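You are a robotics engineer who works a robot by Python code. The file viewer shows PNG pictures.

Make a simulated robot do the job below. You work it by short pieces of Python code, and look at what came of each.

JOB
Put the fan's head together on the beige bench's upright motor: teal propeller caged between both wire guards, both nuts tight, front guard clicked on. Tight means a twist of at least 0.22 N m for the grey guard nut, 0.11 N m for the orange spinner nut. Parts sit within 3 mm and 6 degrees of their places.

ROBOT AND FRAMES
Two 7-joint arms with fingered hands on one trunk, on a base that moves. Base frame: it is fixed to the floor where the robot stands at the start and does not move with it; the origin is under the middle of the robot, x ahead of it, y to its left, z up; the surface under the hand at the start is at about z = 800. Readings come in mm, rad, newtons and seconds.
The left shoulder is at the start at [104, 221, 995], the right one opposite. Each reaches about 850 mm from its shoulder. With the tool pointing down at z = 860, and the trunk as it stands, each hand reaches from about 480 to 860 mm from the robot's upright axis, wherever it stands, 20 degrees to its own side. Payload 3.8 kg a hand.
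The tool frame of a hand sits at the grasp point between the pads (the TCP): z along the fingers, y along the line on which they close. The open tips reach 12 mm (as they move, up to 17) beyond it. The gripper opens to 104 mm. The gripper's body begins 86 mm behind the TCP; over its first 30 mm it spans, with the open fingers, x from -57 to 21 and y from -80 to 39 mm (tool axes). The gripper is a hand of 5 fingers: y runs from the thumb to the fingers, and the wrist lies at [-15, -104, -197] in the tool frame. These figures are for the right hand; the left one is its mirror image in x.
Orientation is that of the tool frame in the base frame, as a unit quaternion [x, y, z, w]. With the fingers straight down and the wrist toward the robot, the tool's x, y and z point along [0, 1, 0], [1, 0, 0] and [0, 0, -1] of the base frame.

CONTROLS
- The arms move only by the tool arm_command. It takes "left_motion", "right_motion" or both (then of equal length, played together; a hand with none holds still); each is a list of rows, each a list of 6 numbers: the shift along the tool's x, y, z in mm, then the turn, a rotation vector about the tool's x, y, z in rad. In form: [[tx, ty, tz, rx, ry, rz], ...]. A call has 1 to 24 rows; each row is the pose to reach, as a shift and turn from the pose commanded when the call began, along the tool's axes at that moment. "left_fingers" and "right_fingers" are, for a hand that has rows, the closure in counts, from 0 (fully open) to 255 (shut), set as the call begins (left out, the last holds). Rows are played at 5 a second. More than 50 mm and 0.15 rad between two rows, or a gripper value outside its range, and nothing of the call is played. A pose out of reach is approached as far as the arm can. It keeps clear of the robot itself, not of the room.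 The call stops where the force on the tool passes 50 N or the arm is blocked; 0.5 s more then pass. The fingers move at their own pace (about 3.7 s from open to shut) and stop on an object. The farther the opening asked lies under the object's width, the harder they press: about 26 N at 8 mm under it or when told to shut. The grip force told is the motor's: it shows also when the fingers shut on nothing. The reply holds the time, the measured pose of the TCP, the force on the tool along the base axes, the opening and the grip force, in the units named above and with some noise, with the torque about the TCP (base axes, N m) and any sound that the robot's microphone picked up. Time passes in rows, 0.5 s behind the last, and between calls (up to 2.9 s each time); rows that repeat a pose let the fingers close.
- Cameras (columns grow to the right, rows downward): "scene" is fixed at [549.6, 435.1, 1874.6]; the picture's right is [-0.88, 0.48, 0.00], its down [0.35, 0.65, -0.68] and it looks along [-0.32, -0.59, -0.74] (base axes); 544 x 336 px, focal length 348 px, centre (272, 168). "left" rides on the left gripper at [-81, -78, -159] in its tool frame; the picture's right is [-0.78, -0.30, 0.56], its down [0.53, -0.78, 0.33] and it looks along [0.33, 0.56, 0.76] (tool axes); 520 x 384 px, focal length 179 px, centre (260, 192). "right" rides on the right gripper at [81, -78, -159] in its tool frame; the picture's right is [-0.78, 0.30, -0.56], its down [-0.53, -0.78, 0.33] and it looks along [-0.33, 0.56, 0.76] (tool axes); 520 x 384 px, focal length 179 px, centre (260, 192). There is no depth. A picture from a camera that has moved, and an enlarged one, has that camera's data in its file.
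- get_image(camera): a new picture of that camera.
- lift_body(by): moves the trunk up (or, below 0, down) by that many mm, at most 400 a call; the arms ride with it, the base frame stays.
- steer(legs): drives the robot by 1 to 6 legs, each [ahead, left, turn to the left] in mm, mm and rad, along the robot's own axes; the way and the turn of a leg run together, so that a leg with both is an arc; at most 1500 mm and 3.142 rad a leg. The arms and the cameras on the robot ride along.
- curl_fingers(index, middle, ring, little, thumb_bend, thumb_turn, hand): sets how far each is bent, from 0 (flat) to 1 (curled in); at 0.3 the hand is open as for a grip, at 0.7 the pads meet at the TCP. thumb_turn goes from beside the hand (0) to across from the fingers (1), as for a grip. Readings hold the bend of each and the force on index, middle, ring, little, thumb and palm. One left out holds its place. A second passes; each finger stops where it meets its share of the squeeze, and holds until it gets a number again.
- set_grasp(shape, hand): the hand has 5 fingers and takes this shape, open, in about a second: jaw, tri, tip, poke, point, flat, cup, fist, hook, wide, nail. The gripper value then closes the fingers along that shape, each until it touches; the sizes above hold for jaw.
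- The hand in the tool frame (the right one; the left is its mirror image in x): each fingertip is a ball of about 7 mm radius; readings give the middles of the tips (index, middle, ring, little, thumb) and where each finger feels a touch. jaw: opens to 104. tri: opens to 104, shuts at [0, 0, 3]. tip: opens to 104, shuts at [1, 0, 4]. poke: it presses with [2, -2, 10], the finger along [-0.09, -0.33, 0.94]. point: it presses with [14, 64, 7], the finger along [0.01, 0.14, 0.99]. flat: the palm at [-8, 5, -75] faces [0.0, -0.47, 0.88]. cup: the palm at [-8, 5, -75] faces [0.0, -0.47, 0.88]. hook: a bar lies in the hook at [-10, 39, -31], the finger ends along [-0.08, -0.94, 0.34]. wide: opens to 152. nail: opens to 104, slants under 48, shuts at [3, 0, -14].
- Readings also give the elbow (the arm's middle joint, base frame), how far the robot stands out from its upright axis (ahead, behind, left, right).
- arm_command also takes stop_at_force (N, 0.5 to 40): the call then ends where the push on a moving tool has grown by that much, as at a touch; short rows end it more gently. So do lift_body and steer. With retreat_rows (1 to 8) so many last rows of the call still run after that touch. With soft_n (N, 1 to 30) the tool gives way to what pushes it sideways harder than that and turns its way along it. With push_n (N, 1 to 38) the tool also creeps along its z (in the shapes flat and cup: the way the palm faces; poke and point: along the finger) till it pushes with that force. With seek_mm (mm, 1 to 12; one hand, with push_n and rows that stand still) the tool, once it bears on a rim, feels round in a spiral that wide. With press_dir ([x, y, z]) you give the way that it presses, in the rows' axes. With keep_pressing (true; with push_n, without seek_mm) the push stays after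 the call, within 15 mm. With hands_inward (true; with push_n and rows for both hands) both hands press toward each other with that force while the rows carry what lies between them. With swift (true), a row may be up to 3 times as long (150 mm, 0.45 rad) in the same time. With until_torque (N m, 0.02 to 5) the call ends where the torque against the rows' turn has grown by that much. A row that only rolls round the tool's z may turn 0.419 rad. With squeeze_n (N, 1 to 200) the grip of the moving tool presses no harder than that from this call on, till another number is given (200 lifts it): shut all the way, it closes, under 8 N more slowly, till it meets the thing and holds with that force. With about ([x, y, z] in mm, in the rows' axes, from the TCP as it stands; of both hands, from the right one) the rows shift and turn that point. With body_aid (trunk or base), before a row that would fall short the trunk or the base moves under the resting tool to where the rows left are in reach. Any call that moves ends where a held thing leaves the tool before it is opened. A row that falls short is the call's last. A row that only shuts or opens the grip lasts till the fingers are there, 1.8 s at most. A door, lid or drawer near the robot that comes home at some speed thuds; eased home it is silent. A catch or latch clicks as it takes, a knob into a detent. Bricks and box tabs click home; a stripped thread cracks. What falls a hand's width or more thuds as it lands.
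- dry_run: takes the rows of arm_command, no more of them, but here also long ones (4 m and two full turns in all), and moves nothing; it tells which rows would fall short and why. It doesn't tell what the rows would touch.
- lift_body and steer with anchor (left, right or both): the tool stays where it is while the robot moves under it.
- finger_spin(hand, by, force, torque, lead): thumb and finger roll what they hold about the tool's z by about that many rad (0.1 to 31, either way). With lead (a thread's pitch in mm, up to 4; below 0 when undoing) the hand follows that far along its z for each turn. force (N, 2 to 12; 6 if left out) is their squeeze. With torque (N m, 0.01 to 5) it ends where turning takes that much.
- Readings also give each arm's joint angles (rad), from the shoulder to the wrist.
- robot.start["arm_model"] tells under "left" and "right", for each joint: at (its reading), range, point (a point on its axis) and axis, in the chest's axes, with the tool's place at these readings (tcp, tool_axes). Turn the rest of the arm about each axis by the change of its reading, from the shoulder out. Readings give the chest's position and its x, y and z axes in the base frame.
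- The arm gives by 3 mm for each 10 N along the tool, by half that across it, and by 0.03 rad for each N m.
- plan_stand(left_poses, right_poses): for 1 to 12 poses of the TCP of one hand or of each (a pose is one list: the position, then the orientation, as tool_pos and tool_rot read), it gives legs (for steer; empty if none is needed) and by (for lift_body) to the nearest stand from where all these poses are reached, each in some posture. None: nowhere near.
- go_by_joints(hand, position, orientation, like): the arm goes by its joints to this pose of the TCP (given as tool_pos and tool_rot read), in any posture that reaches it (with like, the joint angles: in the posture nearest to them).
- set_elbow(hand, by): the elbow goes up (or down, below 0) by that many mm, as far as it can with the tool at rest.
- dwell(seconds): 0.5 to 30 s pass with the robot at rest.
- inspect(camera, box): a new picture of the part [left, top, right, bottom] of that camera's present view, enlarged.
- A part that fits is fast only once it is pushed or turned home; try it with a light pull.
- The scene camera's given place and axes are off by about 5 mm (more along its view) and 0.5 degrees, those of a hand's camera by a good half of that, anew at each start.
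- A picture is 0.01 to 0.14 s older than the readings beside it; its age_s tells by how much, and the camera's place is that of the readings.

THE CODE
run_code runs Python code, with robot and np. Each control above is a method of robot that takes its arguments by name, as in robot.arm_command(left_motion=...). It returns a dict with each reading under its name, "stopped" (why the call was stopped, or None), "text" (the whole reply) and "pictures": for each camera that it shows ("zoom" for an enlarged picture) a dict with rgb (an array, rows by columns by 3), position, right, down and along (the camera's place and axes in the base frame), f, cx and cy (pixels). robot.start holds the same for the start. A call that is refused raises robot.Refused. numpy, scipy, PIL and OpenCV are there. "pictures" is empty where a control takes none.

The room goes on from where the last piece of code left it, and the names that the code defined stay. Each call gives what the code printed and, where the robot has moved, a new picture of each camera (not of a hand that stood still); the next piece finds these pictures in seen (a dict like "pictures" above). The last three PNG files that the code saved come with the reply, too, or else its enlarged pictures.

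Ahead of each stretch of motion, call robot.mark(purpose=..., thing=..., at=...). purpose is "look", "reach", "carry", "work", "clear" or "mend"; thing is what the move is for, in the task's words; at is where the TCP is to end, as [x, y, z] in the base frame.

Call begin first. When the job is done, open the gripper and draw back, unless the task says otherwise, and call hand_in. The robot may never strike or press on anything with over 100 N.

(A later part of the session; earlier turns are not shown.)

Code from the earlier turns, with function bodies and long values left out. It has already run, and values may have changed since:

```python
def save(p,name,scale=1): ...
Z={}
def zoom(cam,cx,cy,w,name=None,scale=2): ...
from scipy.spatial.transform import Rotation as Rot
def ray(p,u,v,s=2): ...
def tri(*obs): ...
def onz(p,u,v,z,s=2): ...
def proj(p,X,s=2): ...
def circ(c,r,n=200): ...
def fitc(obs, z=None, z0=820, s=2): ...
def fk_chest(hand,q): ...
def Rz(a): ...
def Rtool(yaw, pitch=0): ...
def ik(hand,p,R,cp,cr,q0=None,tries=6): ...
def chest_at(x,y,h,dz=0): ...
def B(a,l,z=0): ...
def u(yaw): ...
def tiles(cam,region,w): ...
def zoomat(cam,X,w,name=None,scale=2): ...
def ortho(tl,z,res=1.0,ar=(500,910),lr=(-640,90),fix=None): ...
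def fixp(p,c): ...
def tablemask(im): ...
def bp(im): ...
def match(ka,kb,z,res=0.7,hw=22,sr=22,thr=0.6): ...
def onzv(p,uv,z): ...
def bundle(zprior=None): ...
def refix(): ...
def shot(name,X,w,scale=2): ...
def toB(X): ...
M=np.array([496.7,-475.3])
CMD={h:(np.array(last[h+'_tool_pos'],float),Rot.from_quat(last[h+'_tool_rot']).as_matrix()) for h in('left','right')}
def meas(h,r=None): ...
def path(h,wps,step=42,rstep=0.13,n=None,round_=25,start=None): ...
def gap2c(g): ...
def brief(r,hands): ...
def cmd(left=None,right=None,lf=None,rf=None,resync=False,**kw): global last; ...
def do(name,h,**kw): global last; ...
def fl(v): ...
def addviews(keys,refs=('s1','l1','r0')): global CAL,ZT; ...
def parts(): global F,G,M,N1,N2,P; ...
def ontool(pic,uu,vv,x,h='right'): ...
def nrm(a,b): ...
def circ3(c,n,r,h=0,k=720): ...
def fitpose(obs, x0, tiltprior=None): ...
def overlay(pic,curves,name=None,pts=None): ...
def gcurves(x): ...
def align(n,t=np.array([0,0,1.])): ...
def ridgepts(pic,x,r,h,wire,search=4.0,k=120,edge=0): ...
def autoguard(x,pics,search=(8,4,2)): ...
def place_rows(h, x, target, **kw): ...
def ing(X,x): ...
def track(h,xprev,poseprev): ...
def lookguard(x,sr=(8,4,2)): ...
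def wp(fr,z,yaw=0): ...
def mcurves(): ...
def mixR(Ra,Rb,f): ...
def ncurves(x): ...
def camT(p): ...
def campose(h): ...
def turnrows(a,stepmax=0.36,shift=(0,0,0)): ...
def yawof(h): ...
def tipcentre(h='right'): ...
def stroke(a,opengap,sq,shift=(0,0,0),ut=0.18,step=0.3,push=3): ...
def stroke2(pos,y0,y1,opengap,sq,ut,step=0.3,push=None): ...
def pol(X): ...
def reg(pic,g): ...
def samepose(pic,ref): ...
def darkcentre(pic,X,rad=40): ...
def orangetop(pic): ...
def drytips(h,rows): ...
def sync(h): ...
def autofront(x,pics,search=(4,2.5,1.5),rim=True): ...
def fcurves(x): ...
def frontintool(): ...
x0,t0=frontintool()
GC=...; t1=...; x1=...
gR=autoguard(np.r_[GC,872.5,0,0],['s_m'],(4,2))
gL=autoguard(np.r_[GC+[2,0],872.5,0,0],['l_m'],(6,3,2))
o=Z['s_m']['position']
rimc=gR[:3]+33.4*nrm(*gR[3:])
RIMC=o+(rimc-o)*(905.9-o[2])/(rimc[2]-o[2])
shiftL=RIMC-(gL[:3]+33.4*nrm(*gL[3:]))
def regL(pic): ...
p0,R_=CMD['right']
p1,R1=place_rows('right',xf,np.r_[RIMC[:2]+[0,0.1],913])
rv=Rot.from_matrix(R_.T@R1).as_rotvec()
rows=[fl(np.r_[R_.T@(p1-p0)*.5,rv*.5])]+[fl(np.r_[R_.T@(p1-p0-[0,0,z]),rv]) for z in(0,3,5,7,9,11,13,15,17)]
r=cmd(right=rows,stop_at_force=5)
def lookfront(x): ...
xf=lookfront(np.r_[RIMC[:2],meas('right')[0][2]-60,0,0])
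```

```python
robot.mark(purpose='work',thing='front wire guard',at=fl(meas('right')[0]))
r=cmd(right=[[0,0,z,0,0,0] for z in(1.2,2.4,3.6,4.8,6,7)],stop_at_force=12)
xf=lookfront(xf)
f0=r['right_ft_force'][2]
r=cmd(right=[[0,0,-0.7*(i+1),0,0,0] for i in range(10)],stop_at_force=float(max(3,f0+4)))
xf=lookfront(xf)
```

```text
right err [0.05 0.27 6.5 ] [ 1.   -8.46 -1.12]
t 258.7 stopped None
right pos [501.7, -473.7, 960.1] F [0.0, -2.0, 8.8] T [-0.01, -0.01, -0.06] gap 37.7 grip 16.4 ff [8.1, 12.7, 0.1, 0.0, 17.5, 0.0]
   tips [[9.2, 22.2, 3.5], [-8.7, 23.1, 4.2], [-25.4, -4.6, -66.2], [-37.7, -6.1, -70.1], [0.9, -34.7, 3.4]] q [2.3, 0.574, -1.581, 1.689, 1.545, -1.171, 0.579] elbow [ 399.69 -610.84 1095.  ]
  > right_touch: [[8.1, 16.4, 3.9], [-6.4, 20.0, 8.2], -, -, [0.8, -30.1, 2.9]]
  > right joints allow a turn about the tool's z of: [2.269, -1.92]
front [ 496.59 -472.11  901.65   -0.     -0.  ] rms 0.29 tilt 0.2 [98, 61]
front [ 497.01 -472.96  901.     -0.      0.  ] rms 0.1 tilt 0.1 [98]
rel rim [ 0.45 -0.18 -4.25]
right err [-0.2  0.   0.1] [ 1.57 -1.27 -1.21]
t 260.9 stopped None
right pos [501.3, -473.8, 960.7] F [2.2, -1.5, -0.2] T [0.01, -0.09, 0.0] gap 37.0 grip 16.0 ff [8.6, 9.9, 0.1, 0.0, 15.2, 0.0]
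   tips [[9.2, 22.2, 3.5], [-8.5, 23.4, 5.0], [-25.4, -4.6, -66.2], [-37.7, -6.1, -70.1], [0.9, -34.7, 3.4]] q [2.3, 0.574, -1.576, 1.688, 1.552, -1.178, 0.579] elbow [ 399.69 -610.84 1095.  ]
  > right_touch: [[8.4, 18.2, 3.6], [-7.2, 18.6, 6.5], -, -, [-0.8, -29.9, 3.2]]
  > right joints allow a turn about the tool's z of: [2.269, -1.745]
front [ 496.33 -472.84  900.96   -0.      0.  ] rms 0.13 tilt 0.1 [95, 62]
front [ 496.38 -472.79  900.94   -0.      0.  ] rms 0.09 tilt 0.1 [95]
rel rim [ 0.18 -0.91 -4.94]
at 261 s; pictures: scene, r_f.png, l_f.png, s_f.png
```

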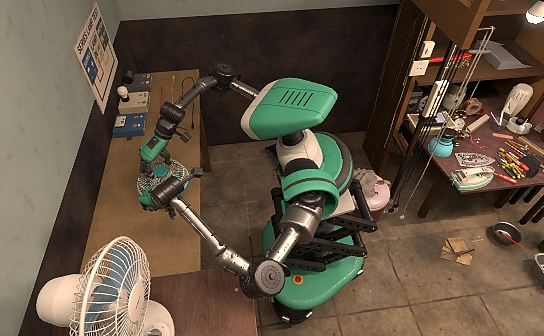

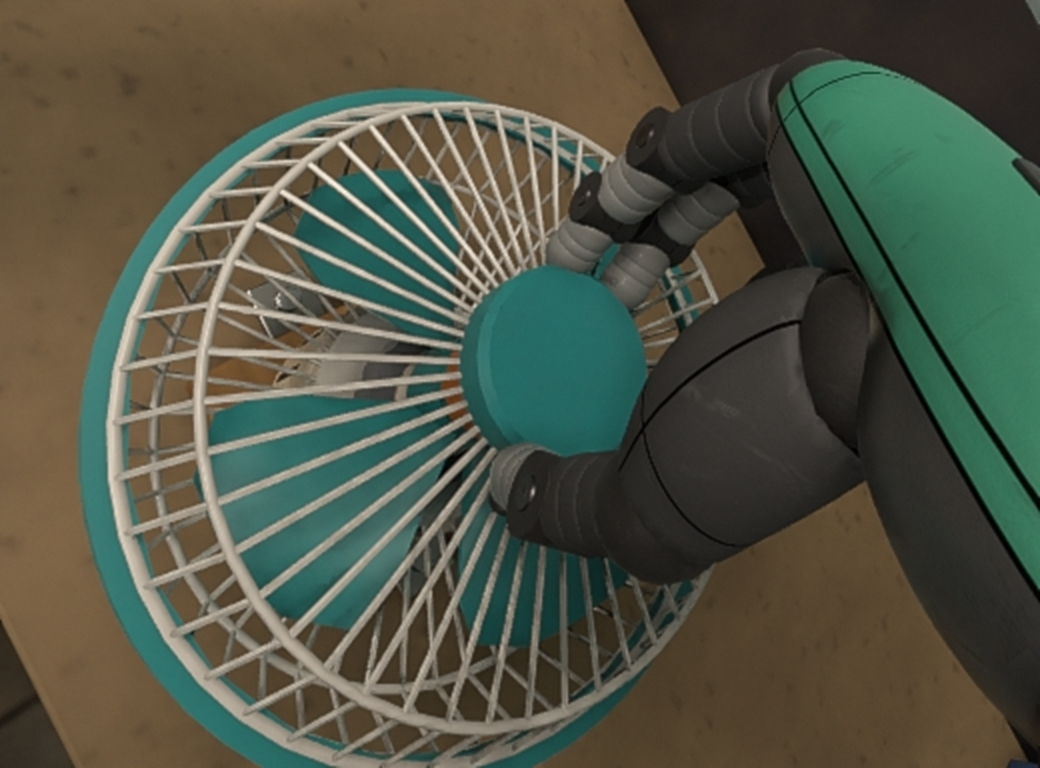

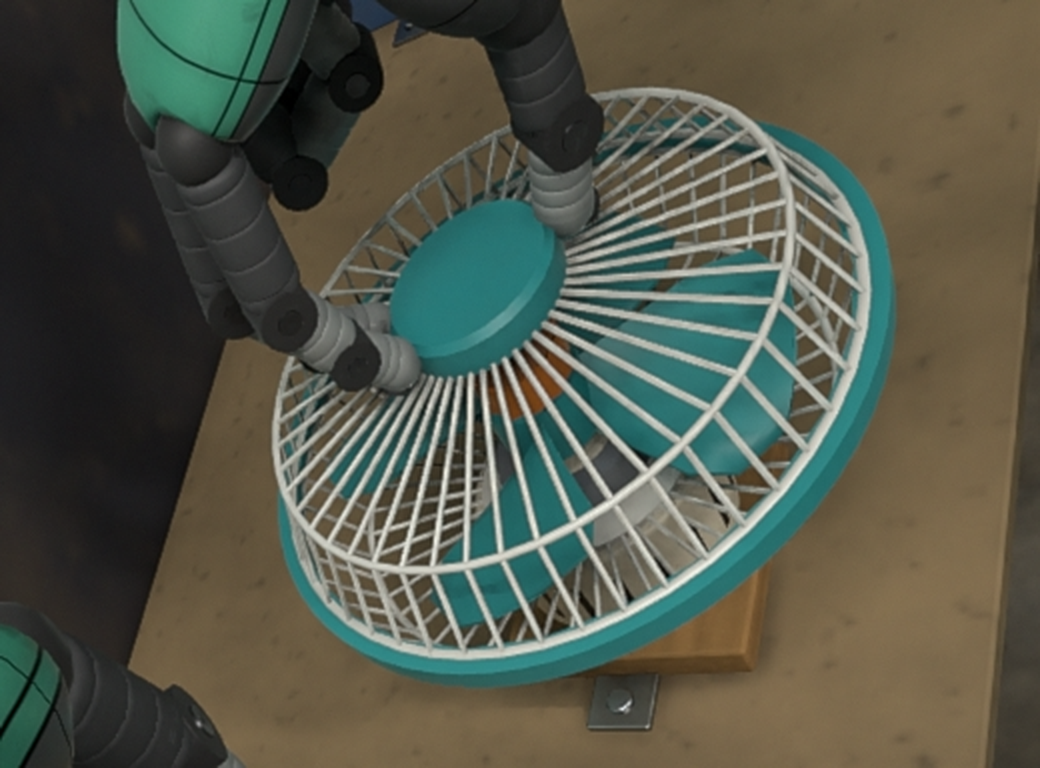

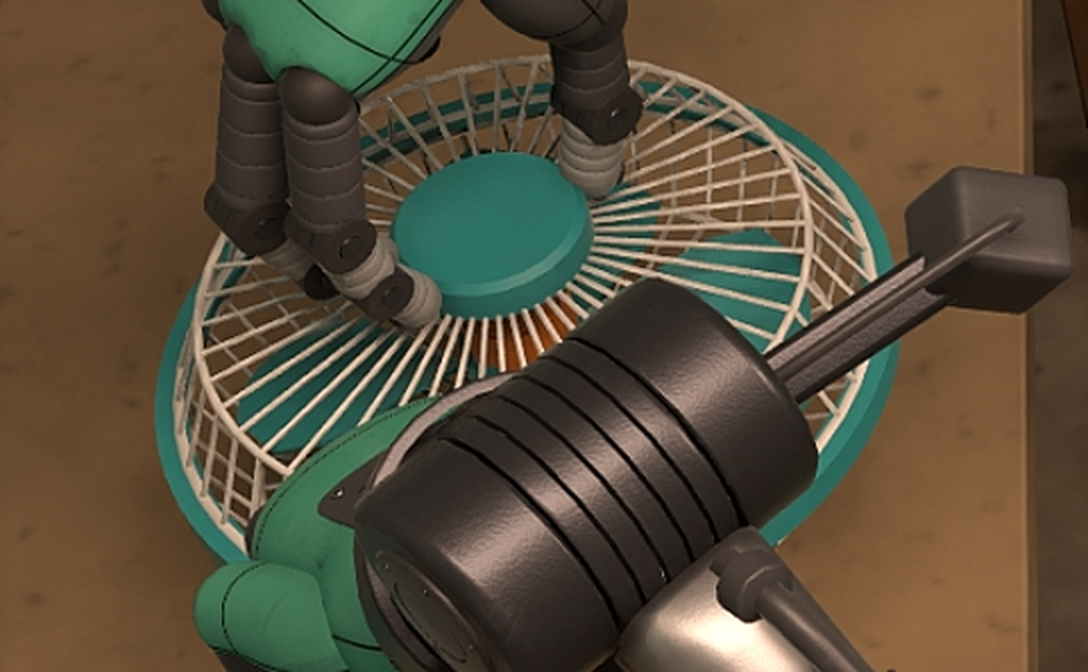

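```python
r=cmd(right=[[0,0,-z,0,0,0] for z in(1.2,2.2,3.0,3.6)],stop_at_force=5)
xf=lookfront(xf)
```

```text
t 262.4 stopped stopped in row 4 (right hand): the force on the tool changed by as much as was asked; the commanded pose now lies on the row's line, as far along as the tool got
right pos [501.4, -473.7, 961.0] F [-0.3, -1.0, -2.7] T [-0.01, -0.04, -0.04] gap 36.5 grip 16.8 ff [8.1, 8.4, 0.0, 0.0, 15.7, 0.1]
   tips [[9.2, 22.2, 3.5], [-8.5, 23.4, 5.0], [-25.4, -4.6, -66.2], [-37.7, -6.1, -70.1], [0.9, -34.7, 3.4]] q [2.299, 0.572, -1.574, 1.688, 1.552, -1.18, 0.578] elbow [ 399.69 -610.84 1095.  ]
  > right_touch: [[7.6, 17.2, 4.1], [-7.7, 18.5, 6.2], -, -, [-0.1, -30.2, 3.3]]
  > right joints allow a turn about the tool's z of: [2.269, -1.745]
  > stopped in row 4 (right hand): the force on the tool changed by as much as was asked; the commanded pose now lies on the row's line, as far along as the tool got
front [ 496.24 -472.76  901.06   -0.      0.  ] rms 0.14 tilt 0.1 [97, 62]
front [ 496.2  -472.61  901.14   -0.      0.  ] rms 0.09 tilt 0.1 [97]
rel rim [ 0.1  -0.83 -4.84]
at 262 s; pictures: scene, r_f.png, l_f.png, s_f.png
```

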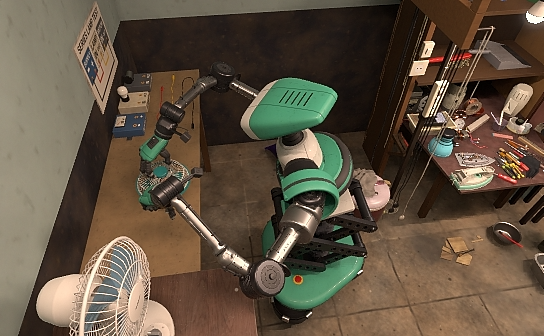

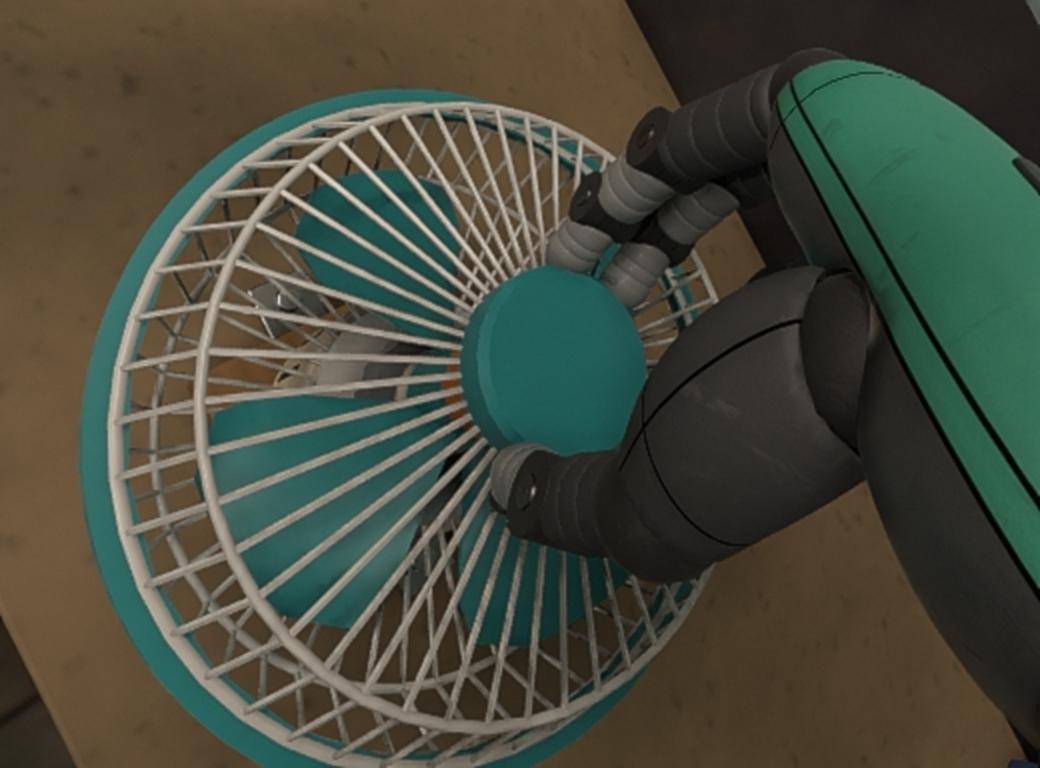

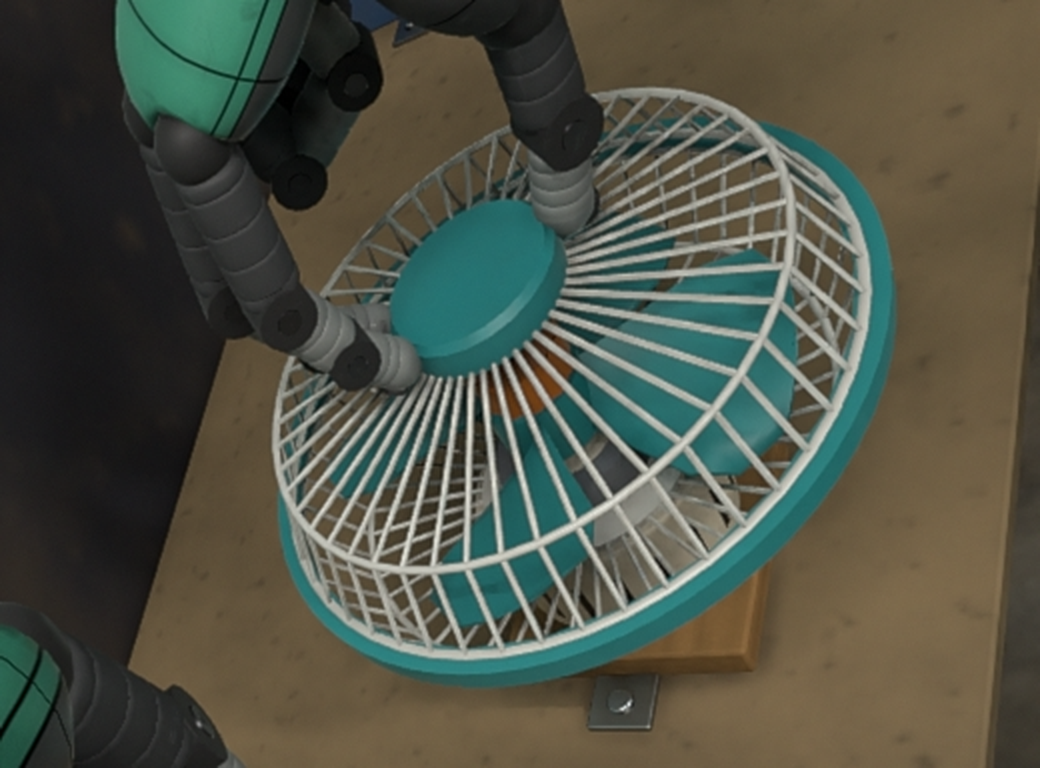

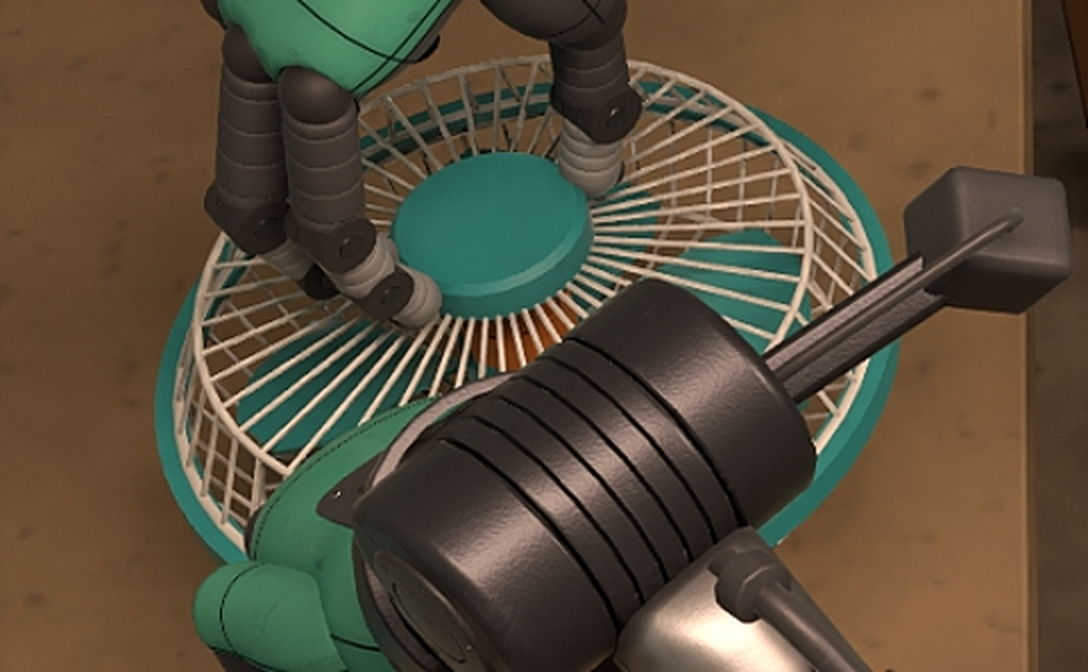

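```python
sync('right');p0,R_=CMD['right']
endR=B(560,-420,1050)
rowsR=[[0]*6]*2+path('right',[(p0+[0,0,50],R_),(endR,R_)],step=32,round_=30)
pl,Rl=CMD['left'];rowsL=path('left',[(pl+B(-45,10,30),Rl)],n=len(rowsR))
d=robot.dry_run(left_motion=rowsL,right_motion=rowsR)['text'];print(d)
if d.startswith('every'):
    robot.mark(purpose='clear',thing='front wire guard',at=fl(endR))
    r=cmd(left=rowsL,right=rowsR,lf=0,rf=0)
    shot('r_f',np.r_[M,905],240);shot('l_f',np.r_[M,905],160);shot('s_f',np.r_[M,880],170)
    autofront(xf,['r_f']);autofront(xf,['l_f'],(6,3,1.5))
```

```text
sync [ 501.45 -472.95  962.63] [ 501.4 -473.7  961. ]
every row is in reach
left fingertips at the last pose, as now bent (base frame): [[498.0, -271.0, 1027.0], [497.0, -237.0, 1078.0], [512.0, -229.0, 1086.0], [522.0, -225.0, 1093.0], [481.0, -214.0, 1027.0]]
right fingertips at the last pose, as now bent (base frame): [[389.0, -581.0, 1046.0], [394.0, -598.0, 1046.0], [370.0, -618.0, 1117.0], [370.0, -630.0, 1121.0], [335.0, -603.0, 1047.0]]
left err [0.79 0.76 0.  ] [ 0.29 -1.95  2.37]
right err [-0.48  0.03 -1.7 ] [-0.03  0.03  2.81]
t 264.9 stopped None
left pos [490.4, -243.8, 1030.0] F [-0.3, -0.1, -0.6] T [-0.01, 0.01, 0.01] gap 98.1 grip 0.0 ff [0.0, 0.1, 0.0, 0.0, 0.0, 0.0]
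   tips [[0.6, 57.2, 1.8], [9.2, -4.0, -47.6], [24.8, -7.4, -54.3], [35.5, -7.7, -62.2], [0.6, -59.9, 1.2]] q [1.927, 1.094, -0.871, 1.862, 1.85, -1.6, -0.035] elbow [ 305.34  213.39 1019.5 ]
right pos [368.7, -594.7, 1048.3] F [-0.6, -0.5, 0.5] T [0.01, 0.0, -0.01] gap 94.9 grip 0.0 ff [0.0, 0.0, 0.0, 0.0, 0.1, 0.0]
   tips [[9.3, 57.3, 2.8], [-8.9, 59.9, 4.1], [-24.9, -6.9, -56.2], [-36.0, -8.2, -62.1], [-0.5, -60.6, 1.5]] q [2.435, 1.052, -1.408, 1.911, 1.803, -1.428, 0.344] elbow [ 300.38 -716.21 1085.8 ]
  > left joints allow a turn about the tool's z of: [1.396, -2.443]
  > right joints allow a turn about the tool's z of: [2.094, -1.745]
front [ 495.62 -472.29  900.82    0.      0.  ] rms 0.09 tilt 0.1 [120]
front [ 497.02 -473.19  901.02   -0.     -0.  ] rms 0.08 tilt 0.1 [120]
at 266 s; pictures: scene, right, left, r_f.png, l_f.png, s_f.png
```

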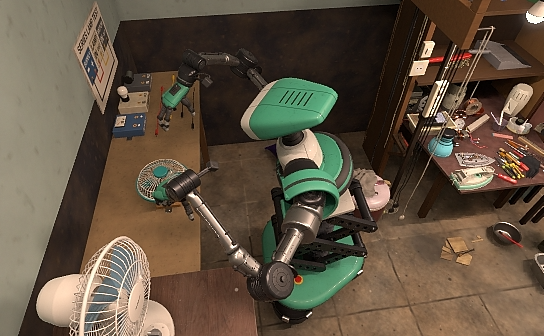

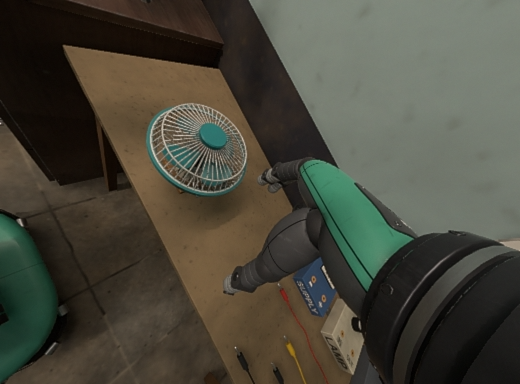

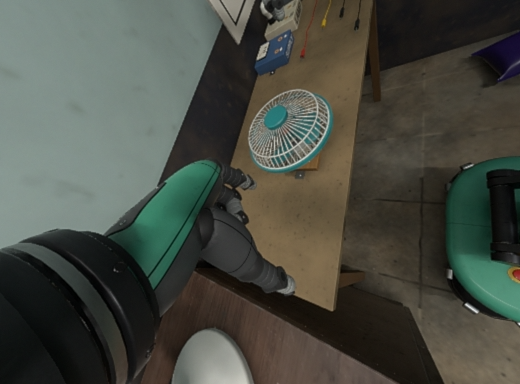

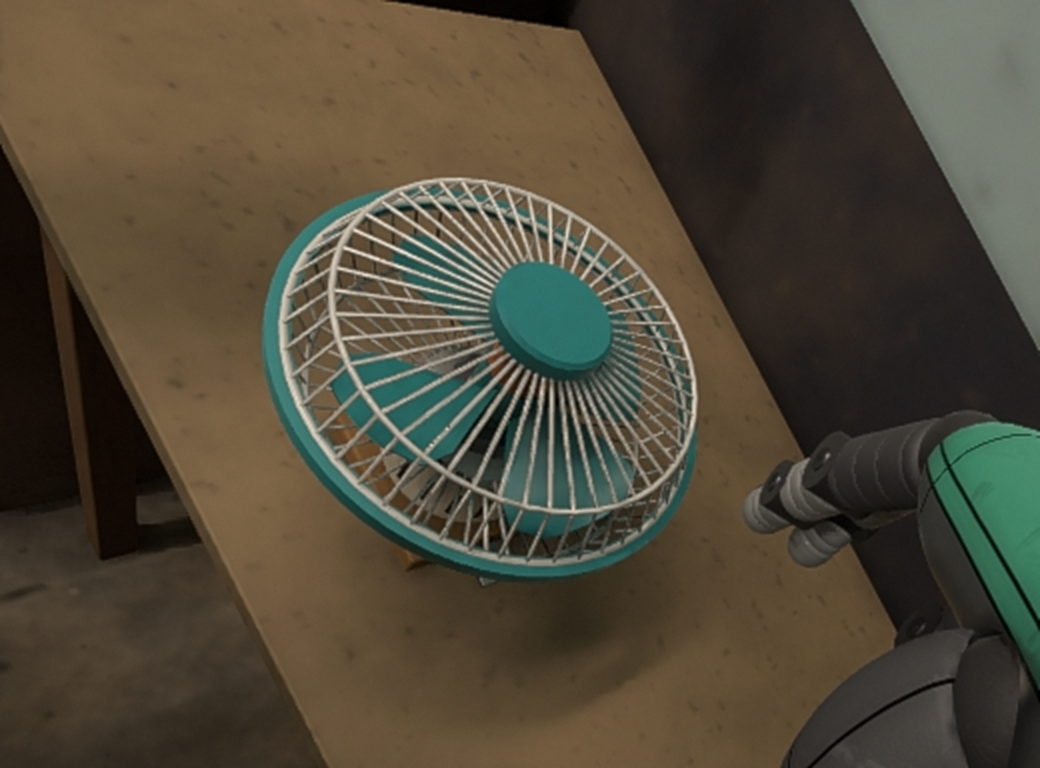

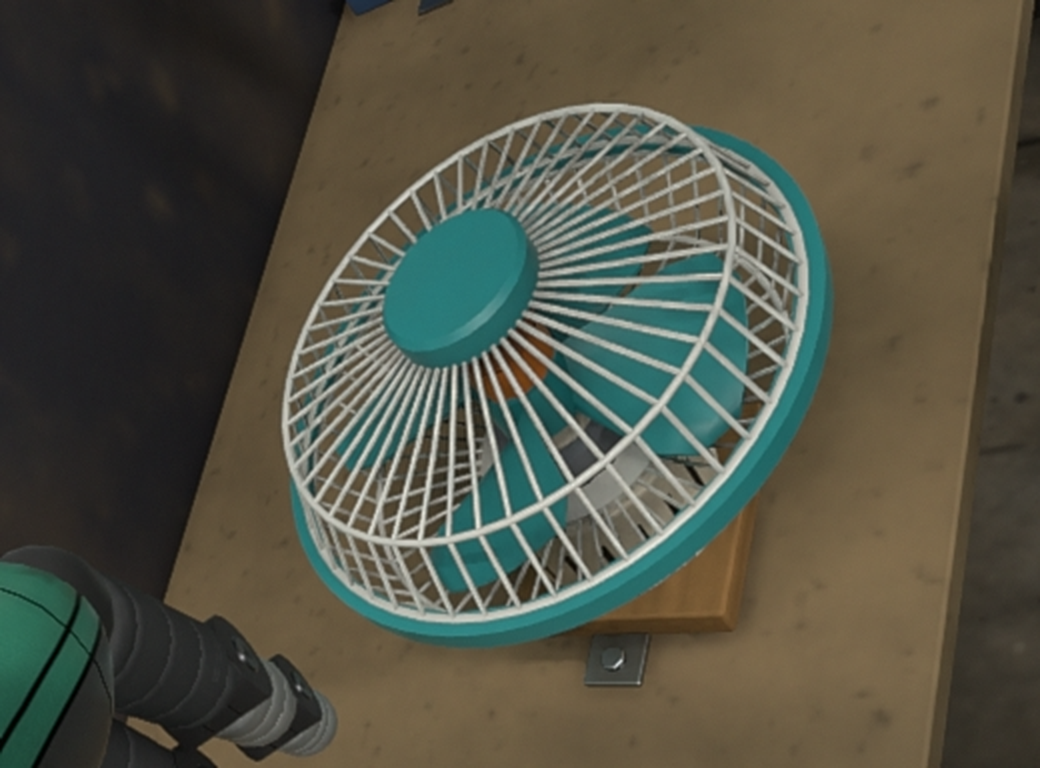

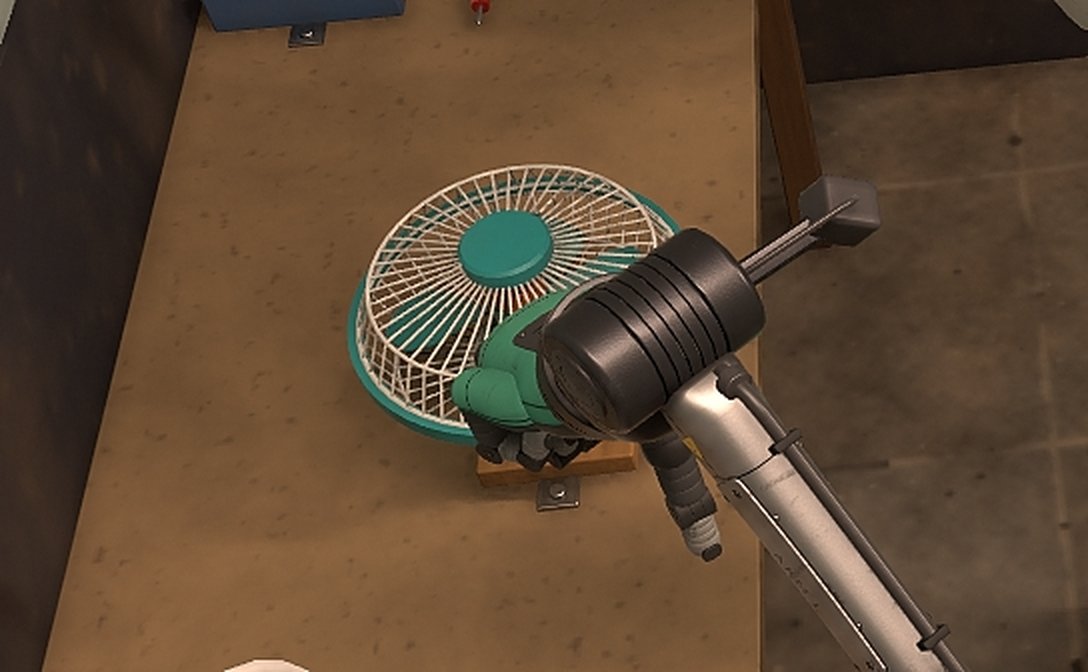

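Request:
hand_in()

```text
Handed in.
```

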